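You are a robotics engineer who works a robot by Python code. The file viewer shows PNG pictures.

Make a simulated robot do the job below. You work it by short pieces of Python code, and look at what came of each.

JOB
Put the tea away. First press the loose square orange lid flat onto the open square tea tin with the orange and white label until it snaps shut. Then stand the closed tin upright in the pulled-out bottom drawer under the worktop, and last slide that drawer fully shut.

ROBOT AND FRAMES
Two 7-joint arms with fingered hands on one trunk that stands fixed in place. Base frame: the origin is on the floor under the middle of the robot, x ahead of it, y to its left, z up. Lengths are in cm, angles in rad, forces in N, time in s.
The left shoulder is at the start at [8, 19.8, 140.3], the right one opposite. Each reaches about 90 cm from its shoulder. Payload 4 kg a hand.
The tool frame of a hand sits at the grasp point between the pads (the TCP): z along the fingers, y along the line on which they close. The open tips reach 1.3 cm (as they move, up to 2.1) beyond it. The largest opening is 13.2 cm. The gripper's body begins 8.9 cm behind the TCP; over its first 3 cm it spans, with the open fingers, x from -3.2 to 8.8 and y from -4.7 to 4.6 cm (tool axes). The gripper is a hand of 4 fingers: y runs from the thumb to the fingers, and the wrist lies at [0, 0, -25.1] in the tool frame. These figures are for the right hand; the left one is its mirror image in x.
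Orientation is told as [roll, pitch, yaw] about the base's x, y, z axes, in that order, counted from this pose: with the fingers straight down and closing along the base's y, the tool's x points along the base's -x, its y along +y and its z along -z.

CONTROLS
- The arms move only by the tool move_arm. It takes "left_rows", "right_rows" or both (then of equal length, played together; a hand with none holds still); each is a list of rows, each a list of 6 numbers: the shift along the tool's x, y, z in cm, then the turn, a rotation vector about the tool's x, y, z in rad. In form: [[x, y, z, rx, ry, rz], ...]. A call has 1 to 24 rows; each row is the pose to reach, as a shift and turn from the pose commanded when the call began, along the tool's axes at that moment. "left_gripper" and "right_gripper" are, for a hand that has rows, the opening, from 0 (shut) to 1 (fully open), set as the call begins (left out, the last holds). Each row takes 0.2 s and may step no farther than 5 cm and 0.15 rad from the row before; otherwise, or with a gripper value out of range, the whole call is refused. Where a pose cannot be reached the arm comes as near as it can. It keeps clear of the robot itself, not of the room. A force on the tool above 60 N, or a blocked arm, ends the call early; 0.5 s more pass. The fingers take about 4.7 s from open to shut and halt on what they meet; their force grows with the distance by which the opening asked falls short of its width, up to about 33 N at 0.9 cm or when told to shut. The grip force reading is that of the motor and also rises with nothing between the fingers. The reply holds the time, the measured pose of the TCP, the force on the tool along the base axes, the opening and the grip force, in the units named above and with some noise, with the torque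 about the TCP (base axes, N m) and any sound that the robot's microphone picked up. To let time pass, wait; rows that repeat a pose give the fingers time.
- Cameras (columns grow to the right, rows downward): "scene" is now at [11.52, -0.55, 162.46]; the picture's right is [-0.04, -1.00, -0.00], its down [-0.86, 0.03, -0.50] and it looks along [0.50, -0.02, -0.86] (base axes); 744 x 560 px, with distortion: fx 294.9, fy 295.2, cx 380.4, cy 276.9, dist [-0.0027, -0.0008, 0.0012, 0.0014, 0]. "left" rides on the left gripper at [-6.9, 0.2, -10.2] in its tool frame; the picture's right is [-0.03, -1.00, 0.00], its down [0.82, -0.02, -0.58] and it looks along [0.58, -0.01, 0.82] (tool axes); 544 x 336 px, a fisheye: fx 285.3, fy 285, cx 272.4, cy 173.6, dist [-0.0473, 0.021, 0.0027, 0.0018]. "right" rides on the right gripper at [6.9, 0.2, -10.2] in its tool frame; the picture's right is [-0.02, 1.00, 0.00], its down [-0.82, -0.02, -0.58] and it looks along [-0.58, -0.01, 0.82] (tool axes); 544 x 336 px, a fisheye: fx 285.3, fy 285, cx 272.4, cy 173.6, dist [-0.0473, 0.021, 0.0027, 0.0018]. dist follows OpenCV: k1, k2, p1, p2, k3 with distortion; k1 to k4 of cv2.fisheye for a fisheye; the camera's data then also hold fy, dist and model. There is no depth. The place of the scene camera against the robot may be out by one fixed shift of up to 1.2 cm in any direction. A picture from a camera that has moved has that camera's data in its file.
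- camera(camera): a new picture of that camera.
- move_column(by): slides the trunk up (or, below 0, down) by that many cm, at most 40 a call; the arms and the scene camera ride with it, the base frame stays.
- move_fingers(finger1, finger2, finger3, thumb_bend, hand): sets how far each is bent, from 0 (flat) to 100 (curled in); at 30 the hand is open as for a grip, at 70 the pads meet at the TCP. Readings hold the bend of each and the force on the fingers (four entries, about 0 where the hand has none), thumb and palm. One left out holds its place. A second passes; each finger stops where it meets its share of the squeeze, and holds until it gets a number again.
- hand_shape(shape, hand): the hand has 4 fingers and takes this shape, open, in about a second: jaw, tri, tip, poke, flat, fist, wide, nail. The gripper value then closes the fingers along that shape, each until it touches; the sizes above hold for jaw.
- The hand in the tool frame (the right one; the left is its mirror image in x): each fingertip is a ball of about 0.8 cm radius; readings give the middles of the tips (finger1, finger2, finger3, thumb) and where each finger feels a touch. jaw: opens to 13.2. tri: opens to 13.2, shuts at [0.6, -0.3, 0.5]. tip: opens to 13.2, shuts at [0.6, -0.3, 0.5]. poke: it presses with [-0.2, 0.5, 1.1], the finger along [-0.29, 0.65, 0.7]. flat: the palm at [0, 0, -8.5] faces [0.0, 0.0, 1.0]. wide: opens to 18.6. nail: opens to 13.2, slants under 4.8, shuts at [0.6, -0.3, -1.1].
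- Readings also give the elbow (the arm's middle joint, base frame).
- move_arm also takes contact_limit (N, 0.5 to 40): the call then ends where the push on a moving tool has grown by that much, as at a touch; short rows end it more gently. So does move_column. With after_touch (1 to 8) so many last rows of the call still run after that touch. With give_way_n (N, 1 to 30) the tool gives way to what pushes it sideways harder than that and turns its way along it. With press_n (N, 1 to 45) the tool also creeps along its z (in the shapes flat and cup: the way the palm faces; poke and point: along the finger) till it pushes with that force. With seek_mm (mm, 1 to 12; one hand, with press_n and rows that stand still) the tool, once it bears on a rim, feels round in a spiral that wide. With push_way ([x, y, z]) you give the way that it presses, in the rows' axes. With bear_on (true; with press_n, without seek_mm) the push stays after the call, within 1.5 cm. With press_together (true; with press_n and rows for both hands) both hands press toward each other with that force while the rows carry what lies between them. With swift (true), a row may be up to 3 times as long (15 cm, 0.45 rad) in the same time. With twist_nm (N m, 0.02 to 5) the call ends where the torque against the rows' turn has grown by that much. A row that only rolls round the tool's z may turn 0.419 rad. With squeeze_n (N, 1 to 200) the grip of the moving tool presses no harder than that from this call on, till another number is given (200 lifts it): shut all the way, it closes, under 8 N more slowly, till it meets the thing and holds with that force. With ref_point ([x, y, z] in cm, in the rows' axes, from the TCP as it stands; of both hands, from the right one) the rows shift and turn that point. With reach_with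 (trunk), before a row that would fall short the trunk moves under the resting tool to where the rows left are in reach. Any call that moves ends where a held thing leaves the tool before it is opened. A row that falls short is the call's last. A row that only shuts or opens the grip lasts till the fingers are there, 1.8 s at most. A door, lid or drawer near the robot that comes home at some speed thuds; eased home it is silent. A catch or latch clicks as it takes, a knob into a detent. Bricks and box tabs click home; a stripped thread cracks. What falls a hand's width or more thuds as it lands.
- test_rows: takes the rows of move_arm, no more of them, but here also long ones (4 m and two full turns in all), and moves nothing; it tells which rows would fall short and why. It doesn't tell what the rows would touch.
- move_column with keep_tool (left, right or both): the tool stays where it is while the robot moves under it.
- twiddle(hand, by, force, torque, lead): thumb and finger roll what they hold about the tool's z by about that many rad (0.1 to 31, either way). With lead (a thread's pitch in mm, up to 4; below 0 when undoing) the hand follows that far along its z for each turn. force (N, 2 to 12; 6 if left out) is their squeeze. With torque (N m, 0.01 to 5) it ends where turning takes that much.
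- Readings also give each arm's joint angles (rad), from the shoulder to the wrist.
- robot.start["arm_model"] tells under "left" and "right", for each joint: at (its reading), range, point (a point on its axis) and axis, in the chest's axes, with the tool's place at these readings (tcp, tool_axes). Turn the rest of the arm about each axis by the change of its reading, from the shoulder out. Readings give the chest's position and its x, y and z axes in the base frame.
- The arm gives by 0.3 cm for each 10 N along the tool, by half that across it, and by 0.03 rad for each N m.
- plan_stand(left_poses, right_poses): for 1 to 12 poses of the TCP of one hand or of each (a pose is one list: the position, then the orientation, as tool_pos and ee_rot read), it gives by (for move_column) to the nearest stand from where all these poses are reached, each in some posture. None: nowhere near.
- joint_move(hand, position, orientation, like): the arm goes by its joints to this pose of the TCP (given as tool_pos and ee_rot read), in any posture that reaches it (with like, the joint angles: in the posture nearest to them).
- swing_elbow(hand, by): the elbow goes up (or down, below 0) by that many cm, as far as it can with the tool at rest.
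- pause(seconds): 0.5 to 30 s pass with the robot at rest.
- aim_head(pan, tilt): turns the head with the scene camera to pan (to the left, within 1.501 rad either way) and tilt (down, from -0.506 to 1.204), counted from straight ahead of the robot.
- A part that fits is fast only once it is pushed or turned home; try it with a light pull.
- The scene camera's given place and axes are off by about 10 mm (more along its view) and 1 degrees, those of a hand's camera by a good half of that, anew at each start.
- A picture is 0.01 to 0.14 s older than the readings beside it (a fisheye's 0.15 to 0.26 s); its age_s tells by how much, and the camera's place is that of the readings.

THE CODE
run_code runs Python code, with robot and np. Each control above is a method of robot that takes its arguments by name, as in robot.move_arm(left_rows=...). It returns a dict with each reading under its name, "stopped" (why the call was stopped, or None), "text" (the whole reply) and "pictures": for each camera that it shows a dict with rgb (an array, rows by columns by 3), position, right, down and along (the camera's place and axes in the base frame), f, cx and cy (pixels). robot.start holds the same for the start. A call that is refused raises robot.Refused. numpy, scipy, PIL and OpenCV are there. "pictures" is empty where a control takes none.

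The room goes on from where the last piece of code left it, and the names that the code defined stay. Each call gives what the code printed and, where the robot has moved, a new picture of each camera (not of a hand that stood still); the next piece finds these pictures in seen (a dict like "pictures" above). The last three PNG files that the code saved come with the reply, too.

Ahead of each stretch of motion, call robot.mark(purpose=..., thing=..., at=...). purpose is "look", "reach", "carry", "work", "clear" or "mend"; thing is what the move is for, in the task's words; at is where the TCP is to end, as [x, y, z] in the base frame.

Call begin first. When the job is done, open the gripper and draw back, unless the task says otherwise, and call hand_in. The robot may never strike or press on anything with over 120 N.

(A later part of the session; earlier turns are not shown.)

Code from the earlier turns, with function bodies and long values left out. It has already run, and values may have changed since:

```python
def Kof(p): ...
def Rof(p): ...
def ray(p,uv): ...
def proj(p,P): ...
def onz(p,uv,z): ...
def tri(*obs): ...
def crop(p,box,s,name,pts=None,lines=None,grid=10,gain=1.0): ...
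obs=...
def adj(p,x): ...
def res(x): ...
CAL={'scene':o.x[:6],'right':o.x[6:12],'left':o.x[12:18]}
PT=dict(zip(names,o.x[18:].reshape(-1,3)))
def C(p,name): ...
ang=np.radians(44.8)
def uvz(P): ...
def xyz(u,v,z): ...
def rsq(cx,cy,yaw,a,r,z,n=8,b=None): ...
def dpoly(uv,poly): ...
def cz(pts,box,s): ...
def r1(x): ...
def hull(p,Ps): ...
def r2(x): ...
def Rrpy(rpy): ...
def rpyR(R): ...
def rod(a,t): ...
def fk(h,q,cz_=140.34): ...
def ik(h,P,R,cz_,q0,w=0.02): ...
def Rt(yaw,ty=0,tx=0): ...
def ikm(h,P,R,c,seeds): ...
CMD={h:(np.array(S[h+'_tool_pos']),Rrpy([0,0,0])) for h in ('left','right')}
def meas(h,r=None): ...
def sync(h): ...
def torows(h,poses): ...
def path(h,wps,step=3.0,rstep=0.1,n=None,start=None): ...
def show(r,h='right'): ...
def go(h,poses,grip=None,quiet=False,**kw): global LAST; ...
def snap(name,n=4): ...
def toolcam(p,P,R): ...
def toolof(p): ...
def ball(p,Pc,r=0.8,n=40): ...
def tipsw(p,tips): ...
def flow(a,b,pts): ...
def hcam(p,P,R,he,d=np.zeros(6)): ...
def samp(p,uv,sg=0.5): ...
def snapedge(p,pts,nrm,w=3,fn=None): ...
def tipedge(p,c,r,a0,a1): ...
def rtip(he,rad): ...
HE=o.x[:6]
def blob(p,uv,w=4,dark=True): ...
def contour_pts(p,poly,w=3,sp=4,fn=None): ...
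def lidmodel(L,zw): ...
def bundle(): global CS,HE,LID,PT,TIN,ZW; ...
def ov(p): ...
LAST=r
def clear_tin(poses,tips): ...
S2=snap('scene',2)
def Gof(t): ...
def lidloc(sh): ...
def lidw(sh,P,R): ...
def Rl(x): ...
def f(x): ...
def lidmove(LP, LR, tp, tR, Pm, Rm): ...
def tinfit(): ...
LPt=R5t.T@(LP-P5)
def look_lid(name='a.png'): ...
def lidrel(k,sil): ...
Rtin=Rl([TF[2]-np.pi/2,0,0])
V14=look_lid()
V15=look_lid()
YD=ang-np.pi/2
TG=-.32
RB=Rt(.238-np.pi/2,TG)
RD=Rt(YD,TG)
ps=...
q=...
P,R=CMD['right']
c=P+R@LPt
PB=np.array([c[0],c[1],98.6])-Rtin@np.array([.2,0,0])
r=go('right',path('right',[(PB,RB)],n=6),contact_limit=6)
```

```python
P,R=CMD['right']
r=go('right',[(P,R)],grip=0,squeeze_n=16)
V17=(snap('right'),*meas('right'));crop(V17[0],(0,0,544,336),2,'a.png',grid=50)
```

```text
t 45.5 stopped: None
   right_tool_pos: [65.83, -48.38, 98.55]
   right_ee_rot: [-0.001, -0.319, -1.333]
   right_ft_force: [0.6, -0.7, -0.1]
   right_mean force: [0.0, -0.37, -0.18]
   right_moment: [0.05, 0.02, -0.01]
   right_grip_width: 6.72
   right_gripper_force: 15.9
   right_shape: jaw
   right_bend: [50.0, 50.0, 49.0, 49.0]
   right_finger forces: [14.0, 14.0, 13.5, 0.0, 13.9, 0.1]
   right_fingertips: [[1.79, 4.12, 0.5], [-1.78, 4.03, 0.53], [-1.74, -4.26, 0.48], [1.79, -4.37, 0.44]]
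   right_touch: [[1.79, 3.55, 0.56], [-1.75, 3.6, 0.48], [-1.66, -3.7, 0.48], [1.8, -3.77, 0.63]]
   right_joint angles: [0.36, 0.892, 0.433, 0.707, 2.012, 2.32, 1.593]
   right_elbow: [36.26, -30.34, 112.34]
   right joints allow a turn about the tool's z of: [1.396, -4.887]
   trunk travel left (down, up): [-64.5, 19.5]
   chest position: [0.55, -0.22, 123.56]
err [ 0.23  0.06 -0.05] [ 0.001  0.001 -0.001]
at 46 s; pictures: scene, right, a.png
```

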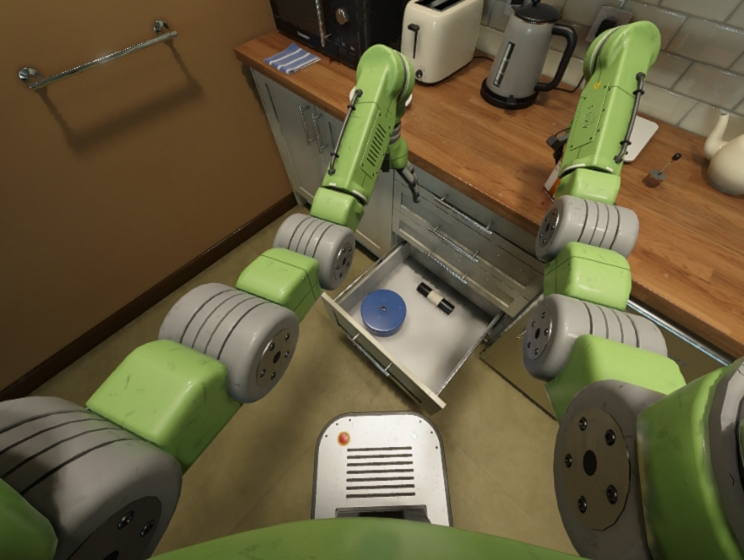

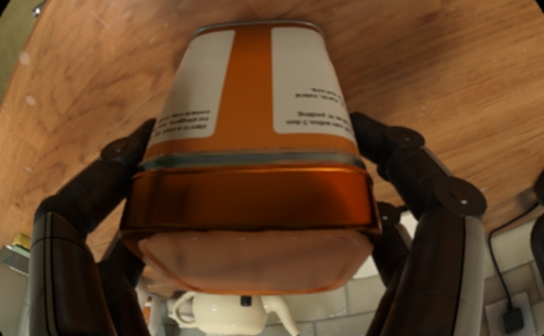

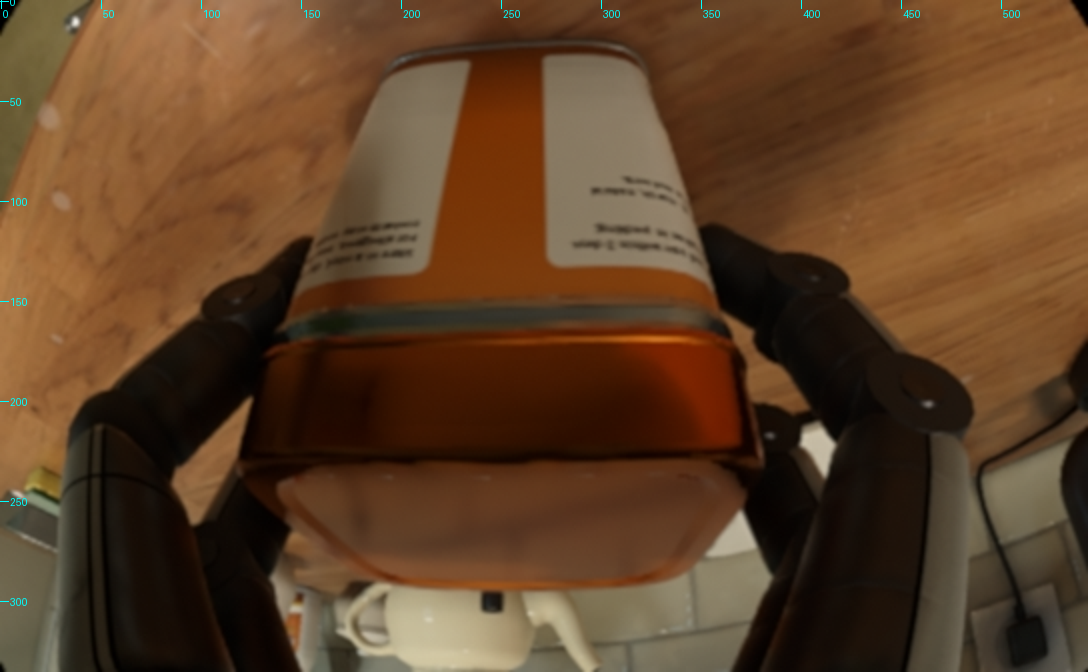

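```python
PD=xyz(18.5,52,25.7)
robot.mark(purpose='carry',thing='closed tea tin',at=[float(v) for v in PD])
ps=path('right',[(PB+[-.5,.5,3.5],RB),(xyz(15,61,102),Rt(YD-.15,TG)),(xyz(18,53,90),RD),(xyz(18.5,52,72),RD)],step=3.3)
t=robot.test_rows(right_rows=torows('right',ps))['text'];print(len(ps),t)
if t.startswith('every'):
    r=go('right',ps)
    V18=(snap('right'),*meas('right'));print(flow(V17[0],V18[0],[(213,134),(274,132),(233,31),(271,28)]).round(2))
p=adj(S2,CAL['scene'])
crop(p,(300,220,530,430),5,'a.png',lines=[proj(p,rsq(PD[0],PD[1],ang,7.6,1.4,18)),proj(p,rsq(PD[0],PD[1],ang,15,1.4,32,b=12))],grid=0)
```

```text
22 every row is in reach
right fingertips at the last pose, as now bent (base frame): [[51.5, -19.9, 71.0], [53.9, -22.4, 72.2], [48.1, -28.1, 72.2], [45.6, -25.8, 71.0]]
t 51.0 stopped: None
   right_tool_pos: [49.89, -23.82, 72.05]
   right_ee_rot: [-0.003, -0.317, -0.791]
   right_ft_force: [-0.9, 0.2, -3.4]
   right_moment: [-0.01, 0.0, 0.02]
   right_grip_width: 6.71
   right_gripper_force: 16.8
   right_shape: jaw
   right_bend: [50.0, 50.0, 49.0, 49.0]
   right_finger forces: [14.0, 14.0, 13.7, 0.0, 14.1, 0.1]
   right_fingertips: [[1.78, 4.05, 0.5], [-1.78, 4.03, 0.53], [-1.74, -4.26, 0.48], [1.93, -4.45, 0.57]]
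   right_touch: [[1.76, 3.57, 0.51], [-1.71, 3.53, 0.42], [-1.7, -3.63, 0.57], [1.86, -3.78, 0.61]]
   right_joint angles: [-0.044, -0.279, 0.695, 1.363, 2.297, 1.899, 1.772]
   right_elbow: [13.27, -19.58, 93.4]
   right joints allow a turn about the tool's z of: [1.222, -4.887]
   trunk travel left (down, up): [-64.5, 19.5]
   chest position: [0.4, -0.16, 123.34]
err [0.12 0.04 0.05] [ 0.     0.004 -0.003]
[[-1.245e+01 -4.692e+01]
 [ 6.980e+00 -4.927e+01]
 [-1.121e+01  5.030e+01]
 [ 2.000e-02 -1.000e-02]]
at 51 s; pictures: scene, right, a.png
```

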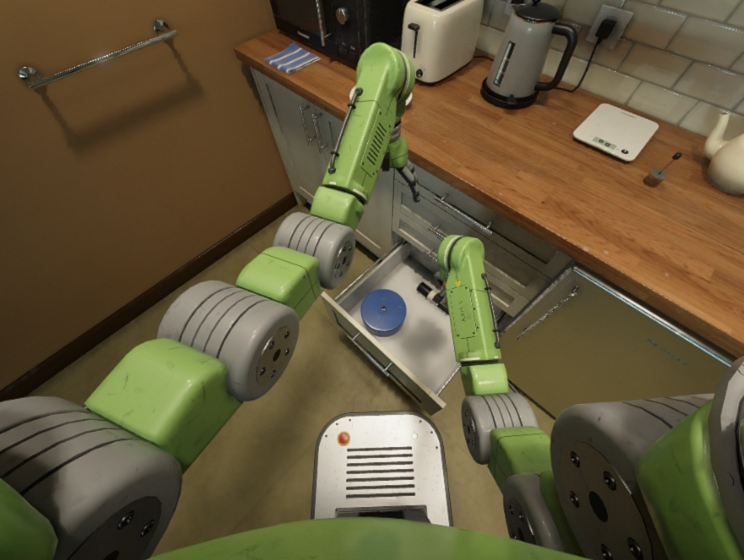

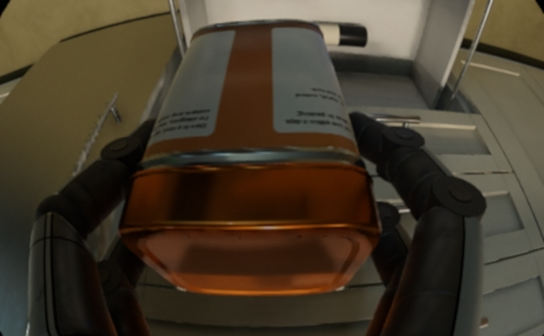

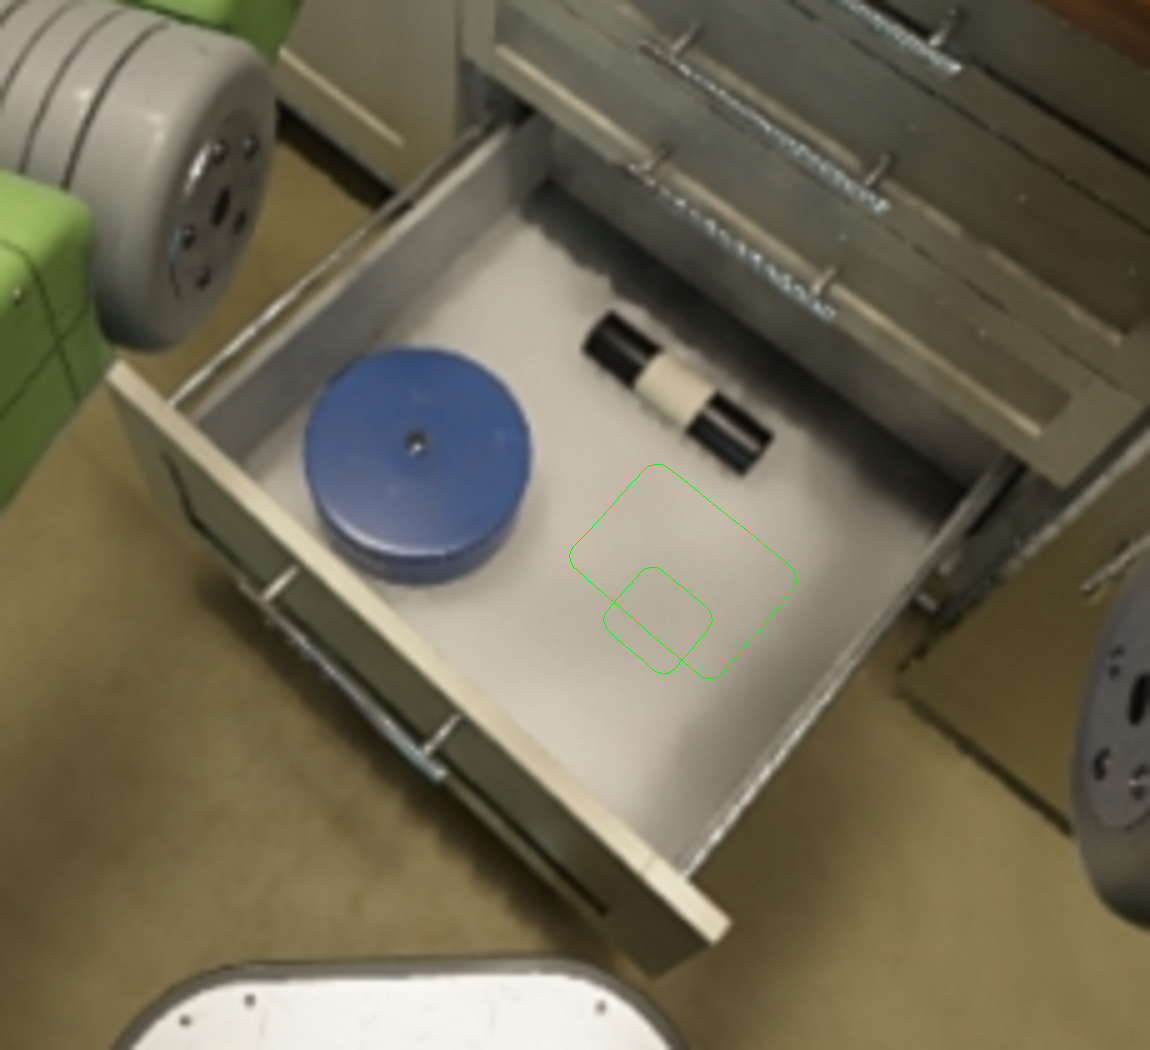

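```python
r=robot.move_column(by=-34);LAST=r;show(r);print(r['left_tool_pos'],r['left_ft_force'],r['left_elbow'])
P,R=CMD['right'];CMD['right']=(np.array([P[0],P[1],r['right_tool_pos'][2]]),R);sync('left')
V19=(snap('right'),*meas('right'));S3=snap('scene',2);L3=snap('left',2);RD3=r
crop(V19[0],(0,0,544,336),3,'a.png',grid=50,gain=1.5)
crop(L3,(0,0,544,336),3,'b.png',grid=50)
crop(V18[0],(0,0,544,336),3,'c.png',grid=50,gain=1.5)
```

```text
t 55.8 stopped: None
   right_tool_pos: [49.77, -23.8, 38.13]
   right_ee_rot: [-0.003, -0.317, -0.791]
   right_ft_force: [0.3, 0.4, -2.3]
   right_moment: [0.02, 0.0, -0.04]
   right_grip_width: 6.71
   right_gripper_force: 15.9
   right_shape: jaw
   right_bend: [50.0, 50.0, 49.0, 49.0]
   right_finger forces: [14.1, 13.9, 13.7, 0.0, 14.1, 0.0]
   right_fingertips: [[1.78, 4.05, 0.5], [-1.78, 4.03, 0.53], [-1.74, -4.26, 0.48], [1.93, -4.45, 0.57]]
   right_touch: [[1.82, 3.62, 0.49], [-1.65, 3.46, 0.57], [-1.71, -3.68, 0.41], [1.81, -3.79, 0.52]]
   right_joint angles: [-0.044, -0.271, 0.679, 1.368, 2.299, 1.895, 1.775]
   right_elbow: [13.49, -19.23, 59.52]
   trunk travel left (down, up): [-30.5, 53.5]
   chest position: [0.29, 0.0, 89.49]
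[63.51, -3.77, 61.1] [-0.2, 0.3, 0.4] [36.85, 7.69, 75.93]
at 56 s; pictures: scene, right, left, a.png, b.png, c.png
```

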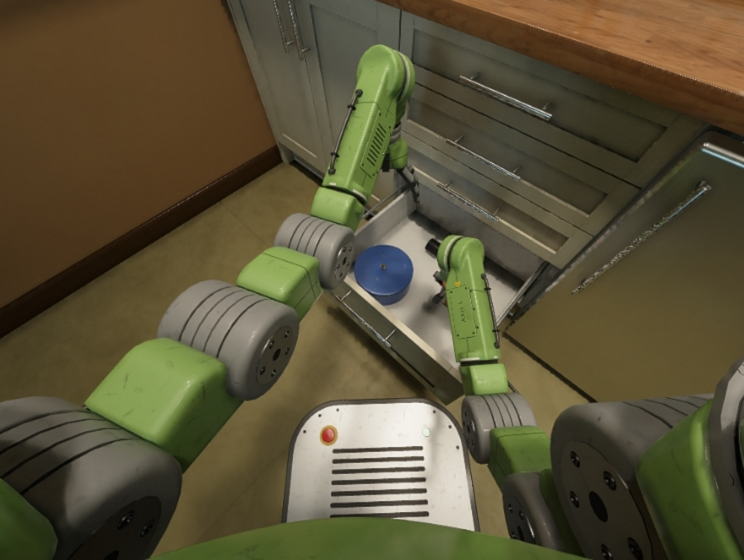

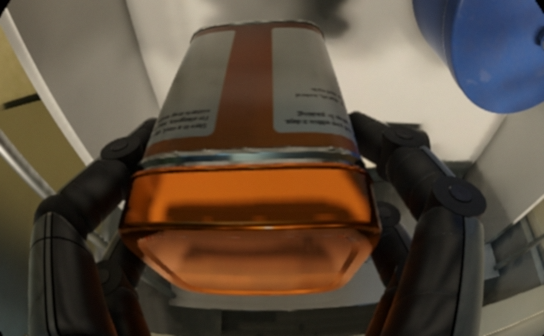

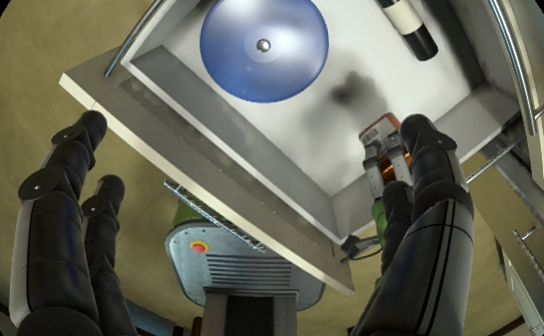

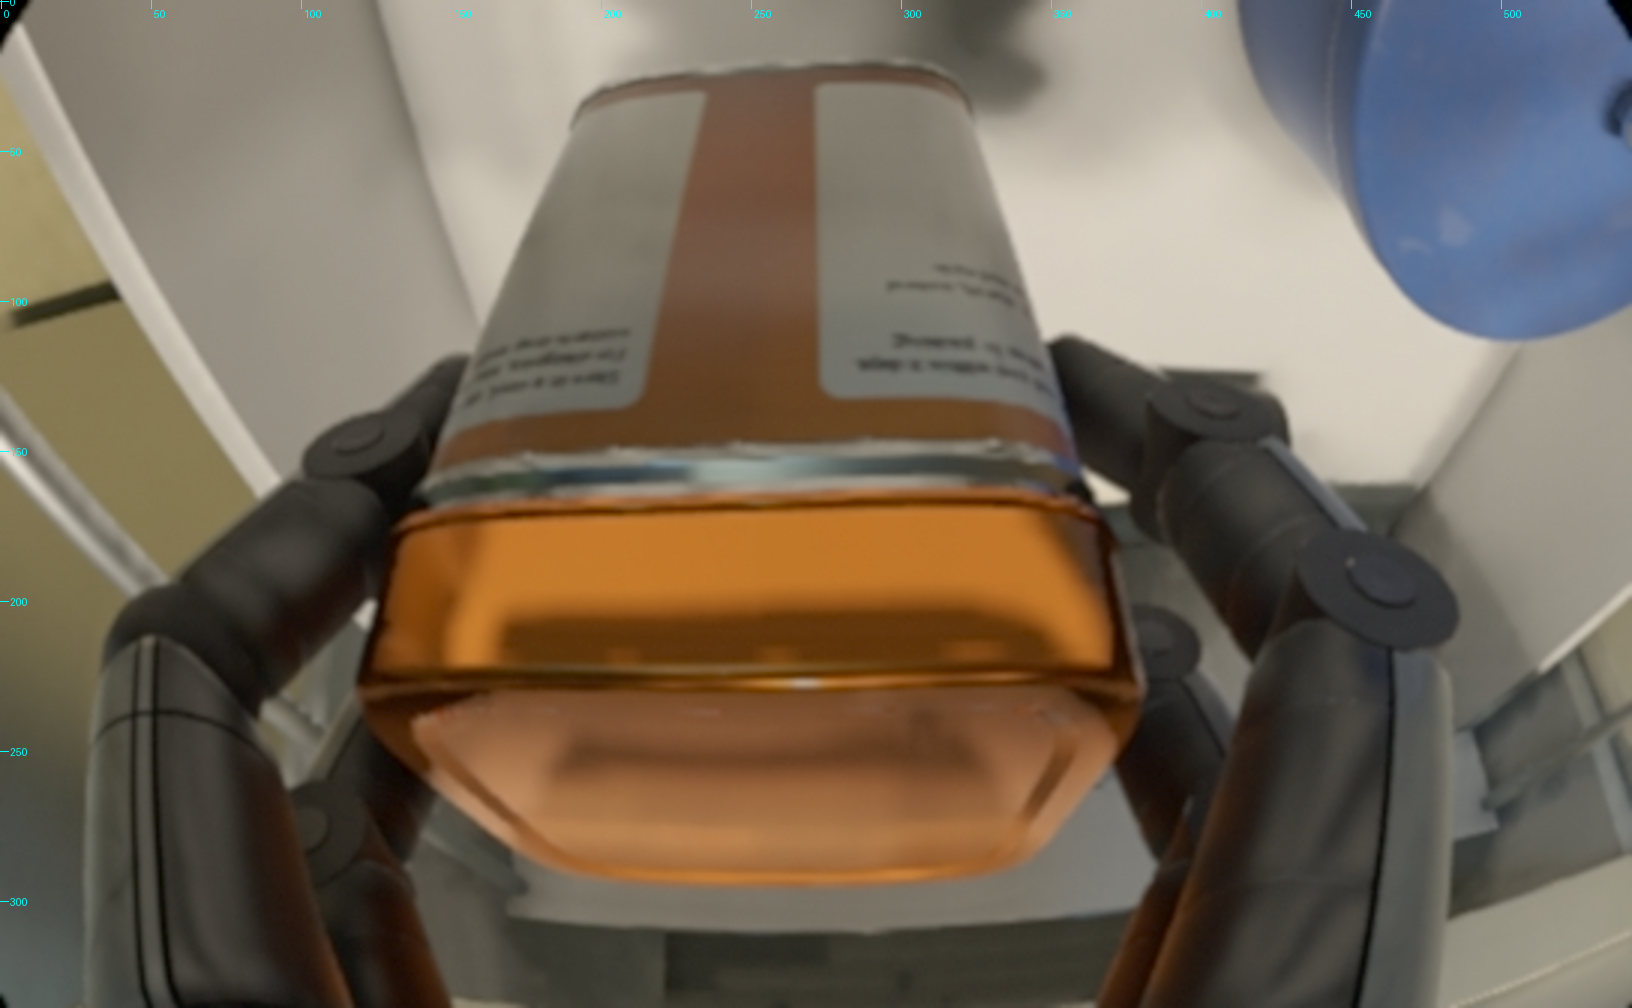

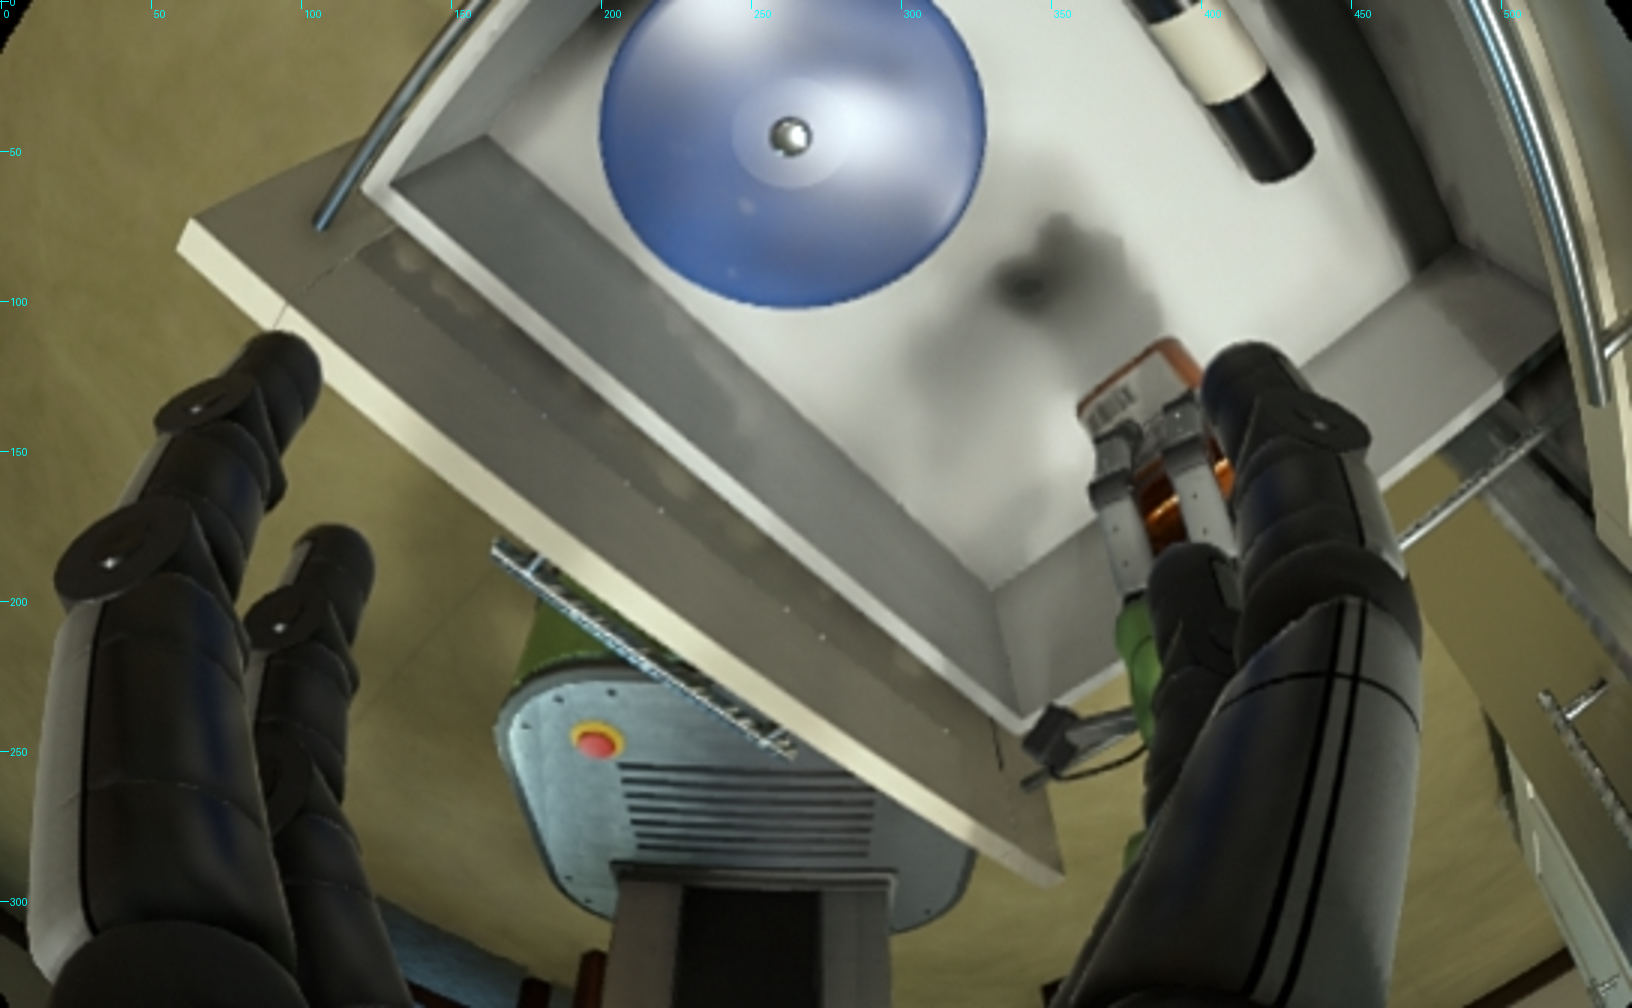

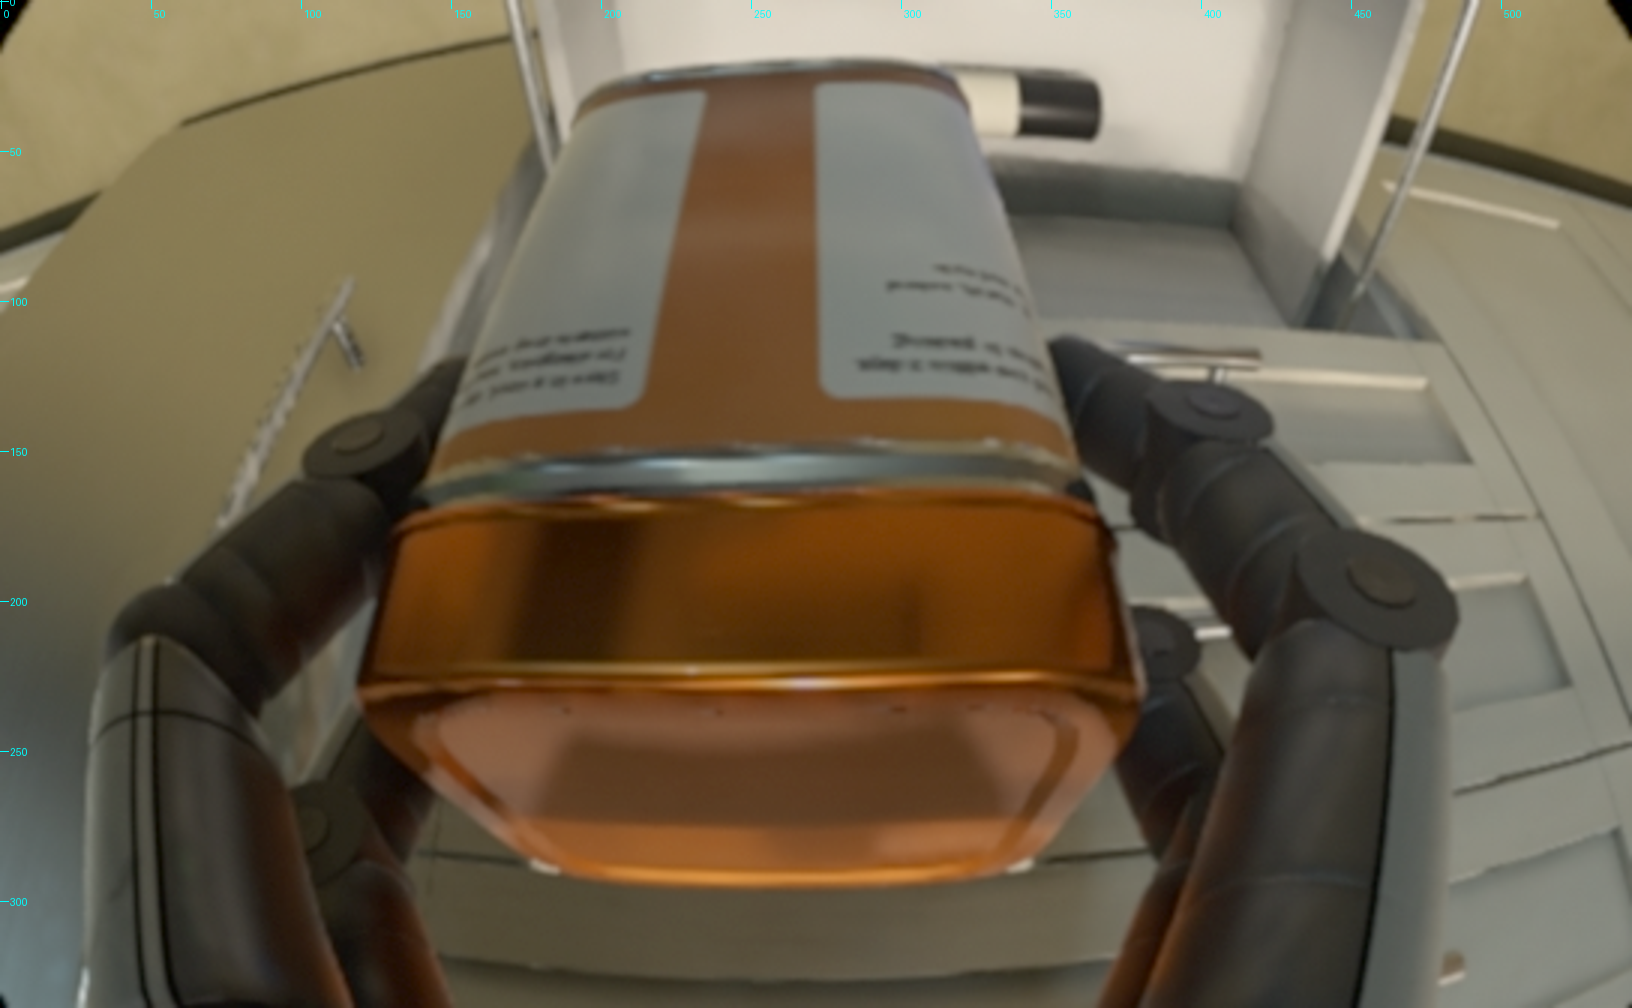

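```python
l3=adj(L3,CAL['left']);s3=adj(S3,CAL['scene']);s2=adj(S2,CAL['scene'])
new={'floorFL':(486,134),'frontL_out':(177,248),'frontL_in':(191,218),'frontR_out':(1043,889),'frontR_in':(1065,877),'knob':(790,136),'rollR':(1290,165)}
for n,uv in new.items():
    X,e=tri(*[(CS[k],v) for k,v in obs[n].items()],(l3,cz(uv,(0,0),3)));print(n,uvz(X).round(1),e)
X,e=tri((hcam(*V18,HE),cz((1229,227),(0,0),3)),(s2,cz((549,180),(300,220),5)),(CS['s'],cz((463,212),(315,230),5)),(hcam(*V19,HE),cz((1385,535),(0,0),3)));print('floorBL',uvz(X).round(1),e)
print(uvz(onz(l3,cz([(486,134),(995,590),(1457,240)],(0,0),3),18)).round(1))
ps=path('right',[(xyz(18.5,52,28.3),RD)],step=2.5)
r=go('right',ps,quiet=True);print(r['right_ft_force'],r['stopped'])
if not r['stopped'] and r['right_ft_force'][2]<0:
    r=go('right',[(xyz(18.5,52,z),RD) for z in np.arange(28.0,23.4,-.25)],contact_limit=4)
```

```text
floorFL [56.3 32.5 18.4] [0.42, 0.29, 0.13]
frontL_out [60.7 29.5 43.1] [0.16, 0.28, 0.12, 0.3]
frontL_in [60.8 31.1 42.9] [0.14, 0.33, 0.13, 0.33]
frontR_out [ 0.7 29.4 43.4] [0.18, 0.31, 0.27]
frontR_in [ 0.7 31.  43.2] [0.15, 0.27, 0.19]
knob [42.8 46.8 27.6] [0.07, 0.24, 0.08, 0.25]
rollR [20.8 69.6 20.8] [0.26, 0.27, 0.35, 0.38]
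floorBL [55.6 80.8 18.5] [0.16, 0.1, 0.06, 0.17]
[[56.4 32.2 18. ]
 [ 4.5 32.4 18. ]
 [ 4.5 81.5 18. ]]
err [ 0.11 -0.13  0.05] [-0.001  0.005 -0.003]
[-0.2, -0.5, -2.5] None
t 60.0 stopped: stopped in row 11 (right hand): the force on the tool changed by as much as was asked; the commanded pose now lies on the row's line, as far along as the tool got
   right_tool_pos: [49.74, -23.77, 26.16]
   right_ee_rot: [-0.003, -0.317, -0.791]
   right_ft_force: [-0.6, 1.0, -2.8]
   right_moment: [0.01, -0.05, -0.04]
   right_grip_width: 6.7
   right_gripper_force: 16.5
   right_shape: jaw
   right_bend: [50.0, 50.0, 50.0, 49.0]
   right_finger forces: [14.4, 14.7, 14.6, 0.0, 13.9, 0.0]
   right_fingertips: [[1.78, 4.07, 0.48], [-1.78, 4.03, 0.53], [-1.74, -4.26, 0.48], [1.93, -4.45, 0.57]]
   right_touch: [[1.78, 3.62, 0.57], [-1.73, 3.61, 0.48], [-1.68, -3.67, 0.51], [1.78, -3.8, 0.49]]
   right_joint angles: [-0.044, -0.106, 0.389, 1.154, 2.473, 1.456, 2.046]
   right_elbow: [14.52, -19.47, 57.59]
   right joints allow a turn about the tool's z of: [0.873, -5.061]
   trunk travel left (down, up): [-30.6, 53.4]
   chest position: [0.29, 0.01, 89.49]
   stopped in row 11 (right hand): the force on the tool changed by as much as was asked; the commanded pose now lies on the row's line, as far along as the tool got
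err [-0.03  0.09  2.66] [ 0.     0.004 -0.003]
at 60 s; pictures: scene, right
```

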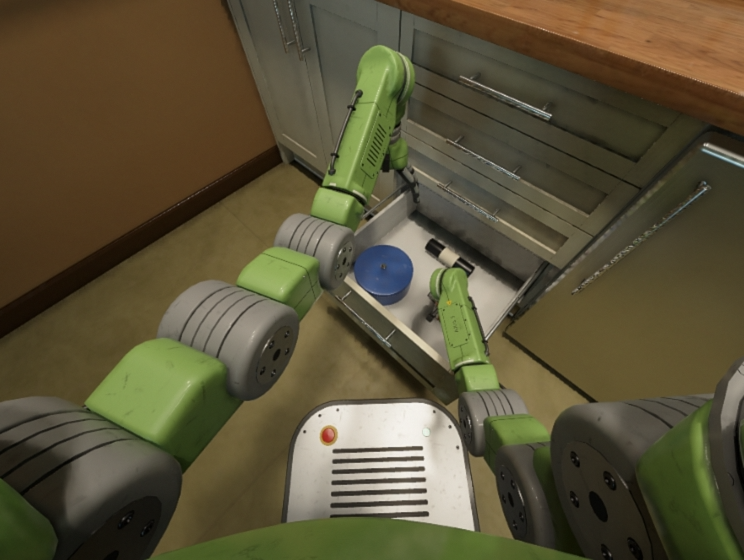

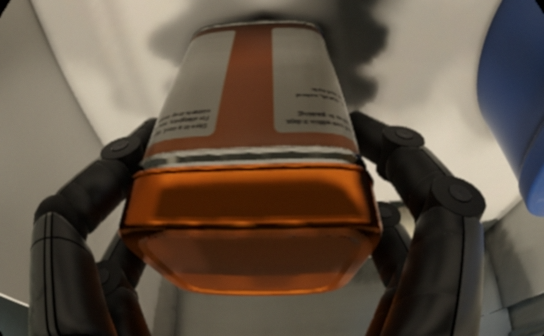

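```python
P,R=CMD['right']
r=go('right',[(P-[0,0,.12],R),(P-[0,0,.24],R)],quiet=True);print(r['right_ft_force'],r['right_tool_pos'])
robot.mark(purpose='clear',thing='closed tea tin',at=[float(v) for v in xyz(18.5,50.5,38)])
P,R=CMD['right']
r=go('right',[(P,R)],grip=.78,quiet=True);print(r['right_grip_width'],r['right_finger forces'],r['right_ft_force'],r['stopped'])
assert r['right_grip_width']>9
r=go('right',path('right',[(xyz(18.5,50.5,38),RD)]))
V20=(snap('right'),*meas('right'));L4=snap('left',2)
c=xyz(18.5,52.25,0)
def tinlines(p,c=c): return [proj(p,rsq(c[0],c[1],ang,7.45,1.4,18.4)),proj(p,rsq(c[0],c[1],ang,7.76,1.5,30.05))]
p=hcam(*V20,HE);crop(p,(0,0,544,336),2,'a.png',grid=0,lines=tinlines(p))
p=adj(L4,CAL['left']);crop(p,(290,40,450,200),6,'b.png',grid=0,lines=tinlines(p))
```

```text
err [ 0.05 -0.03  0.1 ] [-0.    -0.003  0.001]
[-0.1, -0.2, 4.0] [49.79, -23.8, 26.02]
err [0.04 0.01 0.14] [0. 0. 0.]
10.24 [0.0, 0.1, 0.0, 0.0, 0.1, 0.1] [0.2, 0.2, 0.8] None
t 64.8 stopped: None
   right_tool_pos: [48.68, -22.83, 37.87]
   right_ee_rot: [0.001, -0.318, -0.79]
   right_ft_force: [-0.2, -0.7, 0.5]
   right_moment: [0.03, 0.0, 0.04]
   right_grip_width: 10.26
   right_gripper_force: 0.0
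   right_shape: jaw
   right_bend: [39.0, 39.0, 39.0, 39.0]
   right_finger forces: [0.0, 0.0, 0.0, 0.0, 0.0, 0.1]
   right_fingertips: [[1.81, 6.0, 0.62], [-1.8, 6.01, 0.43], [-1.83, -5.92, 0.54], [1.8, -5.98, 0.47]]
   right_joint angles: [-0.072, -0.293, 0.658, 1.414, 2.292, 1.901, 1.798]
   right_elbow: [12.51, -19.19, 59.43]
   right joints allow a turn about the tool's z of: [1.222, -5.061]
   trunk travel left (down, up): [-30.6, 53.4]
   chest position: [0.28, 0.01, 89.49]
err [-0.03 -0.03 -0.13] [ 0.002  0.001 -0.001]
at 65 s; pictures: scene, right, a.png, b.png
```

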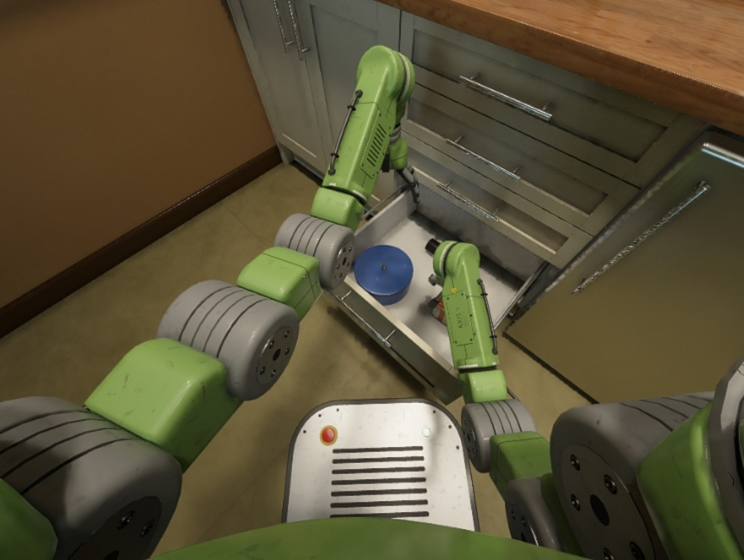

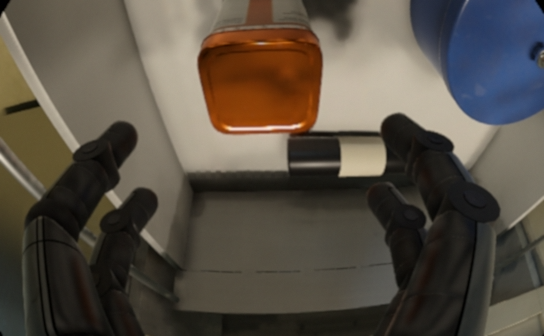

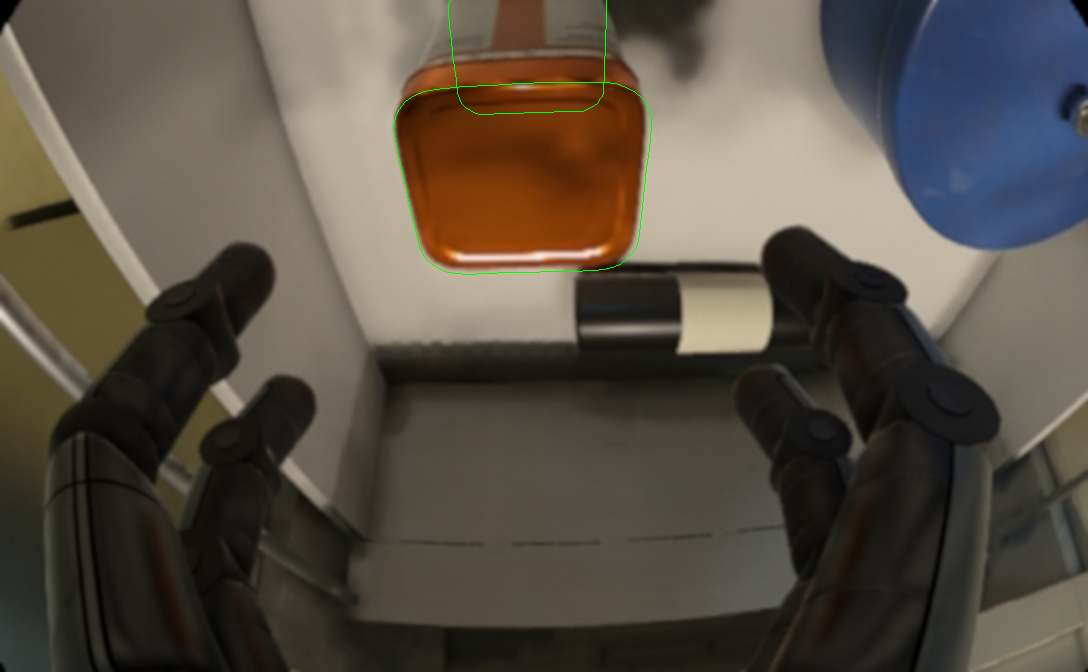

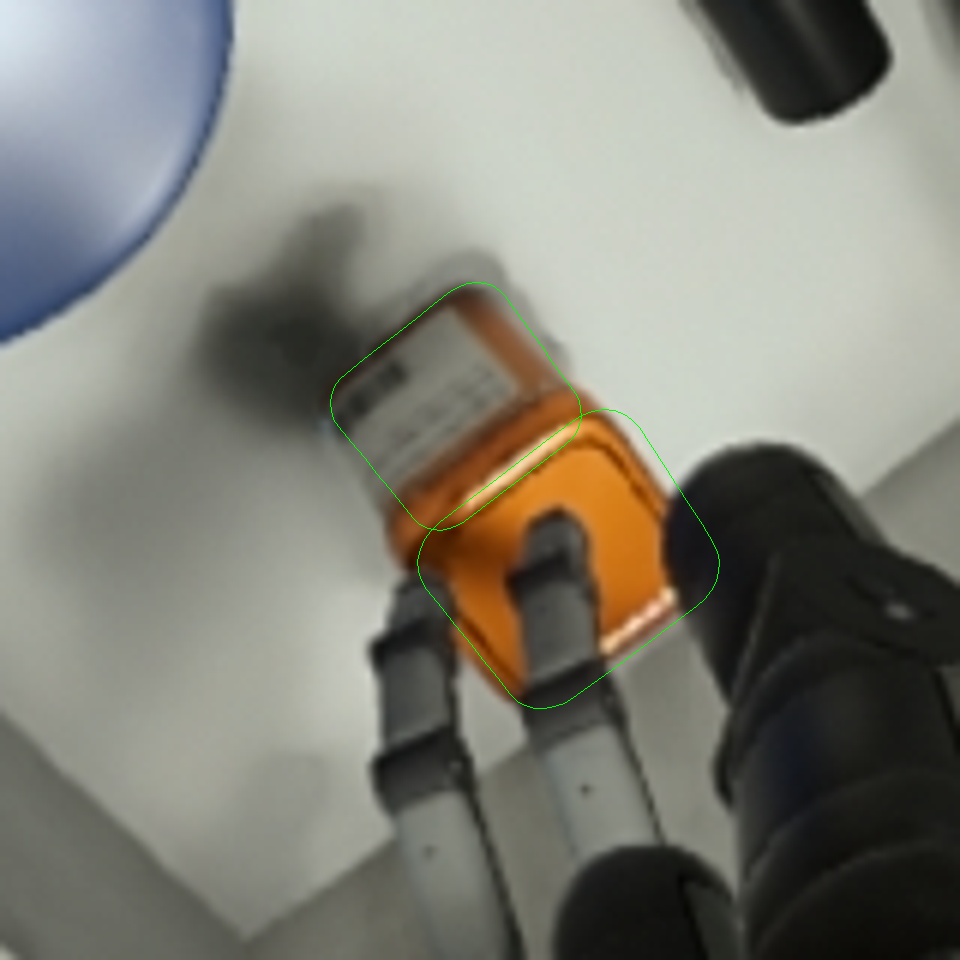

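```python
UP=15.
tipc=np.array([-1.8,0,.5])
def pushpose(vs,t,z=40.3):
    R=Rt(YD,t);return xyz(UP,vs-.9,z)-R@tipc,R
end=pushpose(27.2,-.5);print(uvz(end[0]))
ps=path('right',[(xyz(18,47,45.5),Rt(YD,-.35)),(xyz(16,33,48.2),Rt(YD,-.43)),(xyz(UP,25.3,46.5),Rt(YD,-.48)),end],step=2.6)
t=robot.test_rows(right_rows=torows('right',ps))['text'];print(len(ps),t)
pp=[pushpose(v,np.interp(v,[29,68],[-.5,-.72])) for v in (27.2,35,45,55,65,73.5)]
print(robot.test_rows(right_rows=torows('right',ps[::2]+pp))['text'])
if t.startswith('every'):
    robot.mark(purpose='reach',thing='bottom drawer',at=[float(v) for v in end[0]])
    r=go('right',ps,grip=0.06)
    V21=(snap('right'),*meas('right'));p=hcam(*V21,HE)
    ln=lambda a,b:np.linspace(xyz(*a),xyz(*b),30)
    crop(p,(0,0,544,336),2,'a.png',grid=50,gain=1.3,lines=[proj(p,ln((.6,29.4,43.2),(60,29.4,43.2))),proj(p,ln((20.5,25.7,40.2),(41,25.7,40.2)))],pts=[proj(p,xyz(UP,29.4,40.3))])
    crop(snap('left',1),(0,0,544,336),2,'b.png',grid=50)
```

```text
[15.         24.48063862 39.87582531]
19 every row is in reach
right fingertips at the last pose, as now bent (base frame): [[31.2, -1.8, 38.4], [33.4, -4.0, 40.2], [25.0, -12.4, 40.2], [22.6, -10.2, 38.4]]
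every row is in reach
right fingertips at the last pose, as now bent (base frame): [[64.2, -34.9, 37.8], [66.1, -36.8, 40.2], [57.6, -45.2, 40.2], [55.6, -43.3, 37.8]]
t 68.9 stopped: None
   right_tool_pos: [27.79, -6.88, 39.69]
   right_ee_rot: [0.007, -0.5, -0.796]
   right_ft_force: [0.8, -0.5, 0.4]
   right_moment: [0.0, -0.01, -0.01]
   right_grip_width: 0.77
   right_gripper_force: 0.0
   right_shape: jaw
   right_bend: [68.0, 68.0, 68.0, 68.0]
   right_finger forces: [0.0, 0.0, 0.0, 0.0, 0.0, 0.0]
   right_fingertips: [[1.76, 1.14, 0.51], [-1.8, 1.21, 0.51], [-1.84, -1.2, 0.45], [1.9, -1.25, 0.54]]
   right_joint angles: [-1.093, -0.658, 0.67, 1.745, 1.73, 2.4, 2.423]
   right_elbow: [5.12, -25.32, 59.93]
   right joints allow a turn about the tool's z of: [0.698, -5.76]
   trunk travel left (down, up): [-30.6, 53.4]
   chest position: [0.17, -0.1, 89.61]
err [-0.1  -0.08 -0.19] [ 0.004 -0.004 -0.004]
at 69 s; pictures: scene, right, a.png, b.png
```

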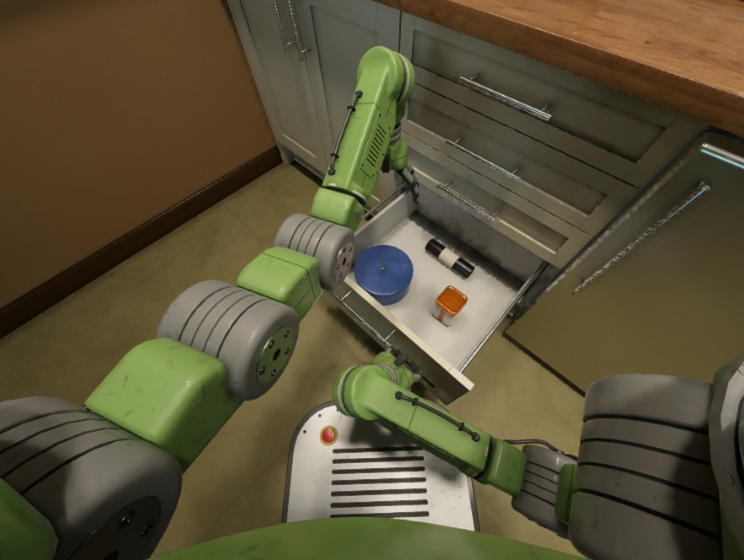

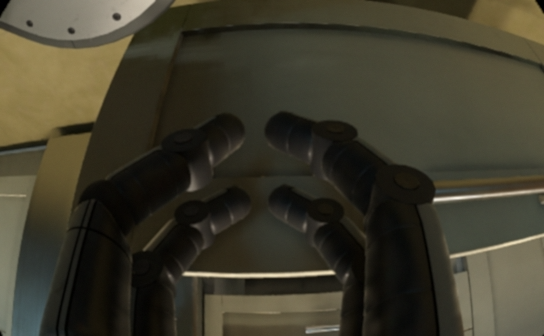

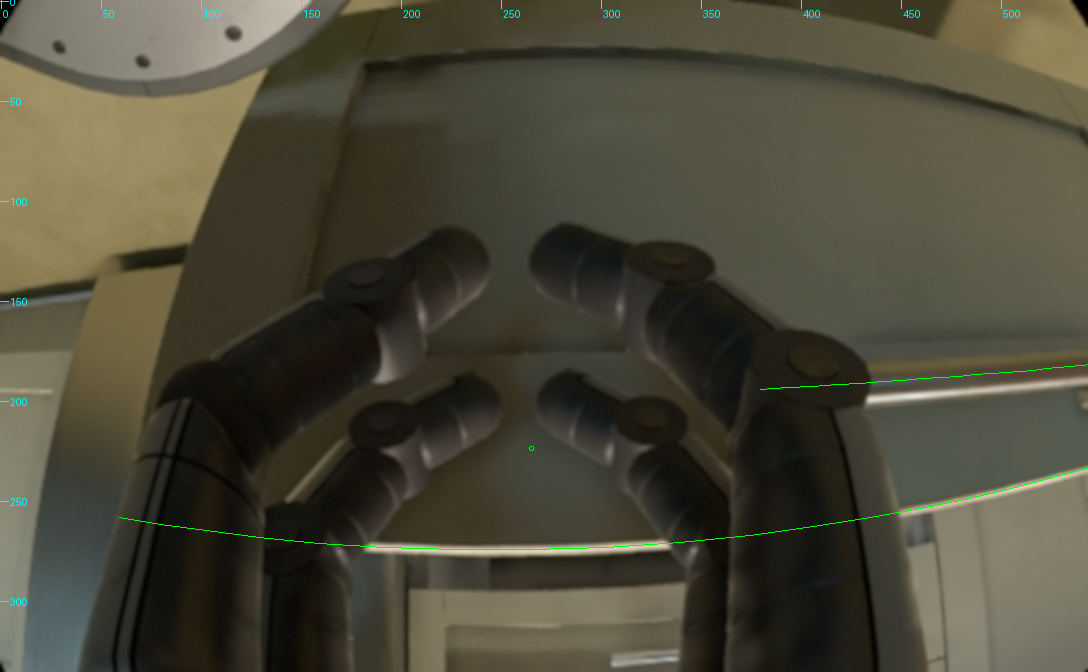

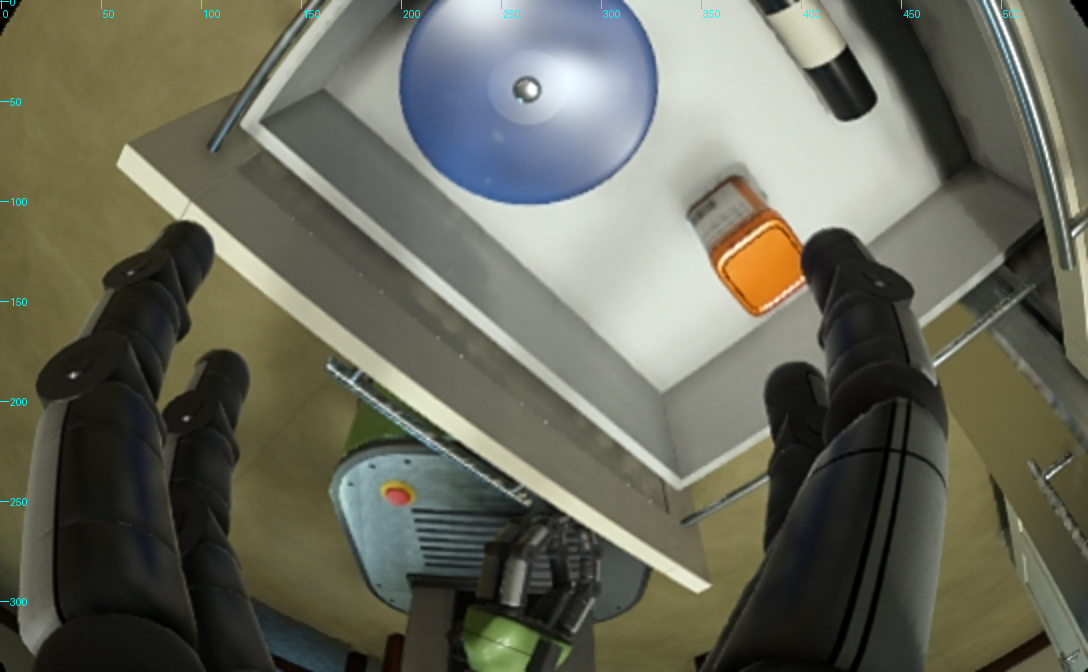

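```python
UP=14.4
sp=np.array([.6,.7,.7,.7,.9,1.3,1.7,2.0,2.2,2.3,2.3,2.3,2.3,2.3,2.3,2.3,2.3,2.2,2.0,1.8,1.5,1.2,.9,.5])
vs=27.2+np.cumsum(sp);print(vs[-1])
tl=lambda v:np.interp(v,[31,64],[-.5,-.72])
robot.mark(purpose='work',thing='bottom drawer',at=[float(v) for v in pushpose(71.9,-.72)[0]])
r=go('right',[pushpose(v,tl(v)) for v in vs])
V22=(snap('right'),*meas('right'));print(uvz(V22[1]))
crop(snap('scene',2),(370,130,620,360),5,'a.png',gain=1.3)
```

```text
66.5
t 74.2 stopped: None
   right_tool_pos: [55.2, -35.35, 39.4]
   right_ee_rot: [0.002, -0.723, -0.785]
   right_ft_force: [-1.5, 3.1, -1.3]
   right_moment: [0.01, 0.0, 0.03]
   right_grip_width: 0.78
   right_gripper_force: 0.1
   right_shape: jaw
   right_bend: [68.0, 68.0, 67.0, 68.0]
   right_finger forces: [0.0, 2.5, 0.8, 0.1, 0.0, 0.1]
   right_fingertips: [[1.76, 1.14, 0.51], [-1.8, 1.21, 0.51], [-1.84, -1.2, 0.45], [1.9, -1.25, 0.54]]
   right_touch: [-, [-2.34, 0.96, 1.41], [-2.31, -1.07, 1.43], -]
   right_joint angles: [0.106, -0.18, 0.435, 1.45, 2.288, 1.353, 1.941]
   right_elbow: [12.81, -20.25, 57.83]
   right joints allow a turn about the tool's z of: [1.047, -5.061]
   trunk travel left (down, up): [-30.6, 53.4]
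   chest position: [0.22, -0.1, 89.61]
err [-0.06 -0.14 -0.09] [-0.001 -0.003  0.005]
[14.25948533 63.97913393 39.4       ]
at 74 s; pictures: scene, right, a.png
```

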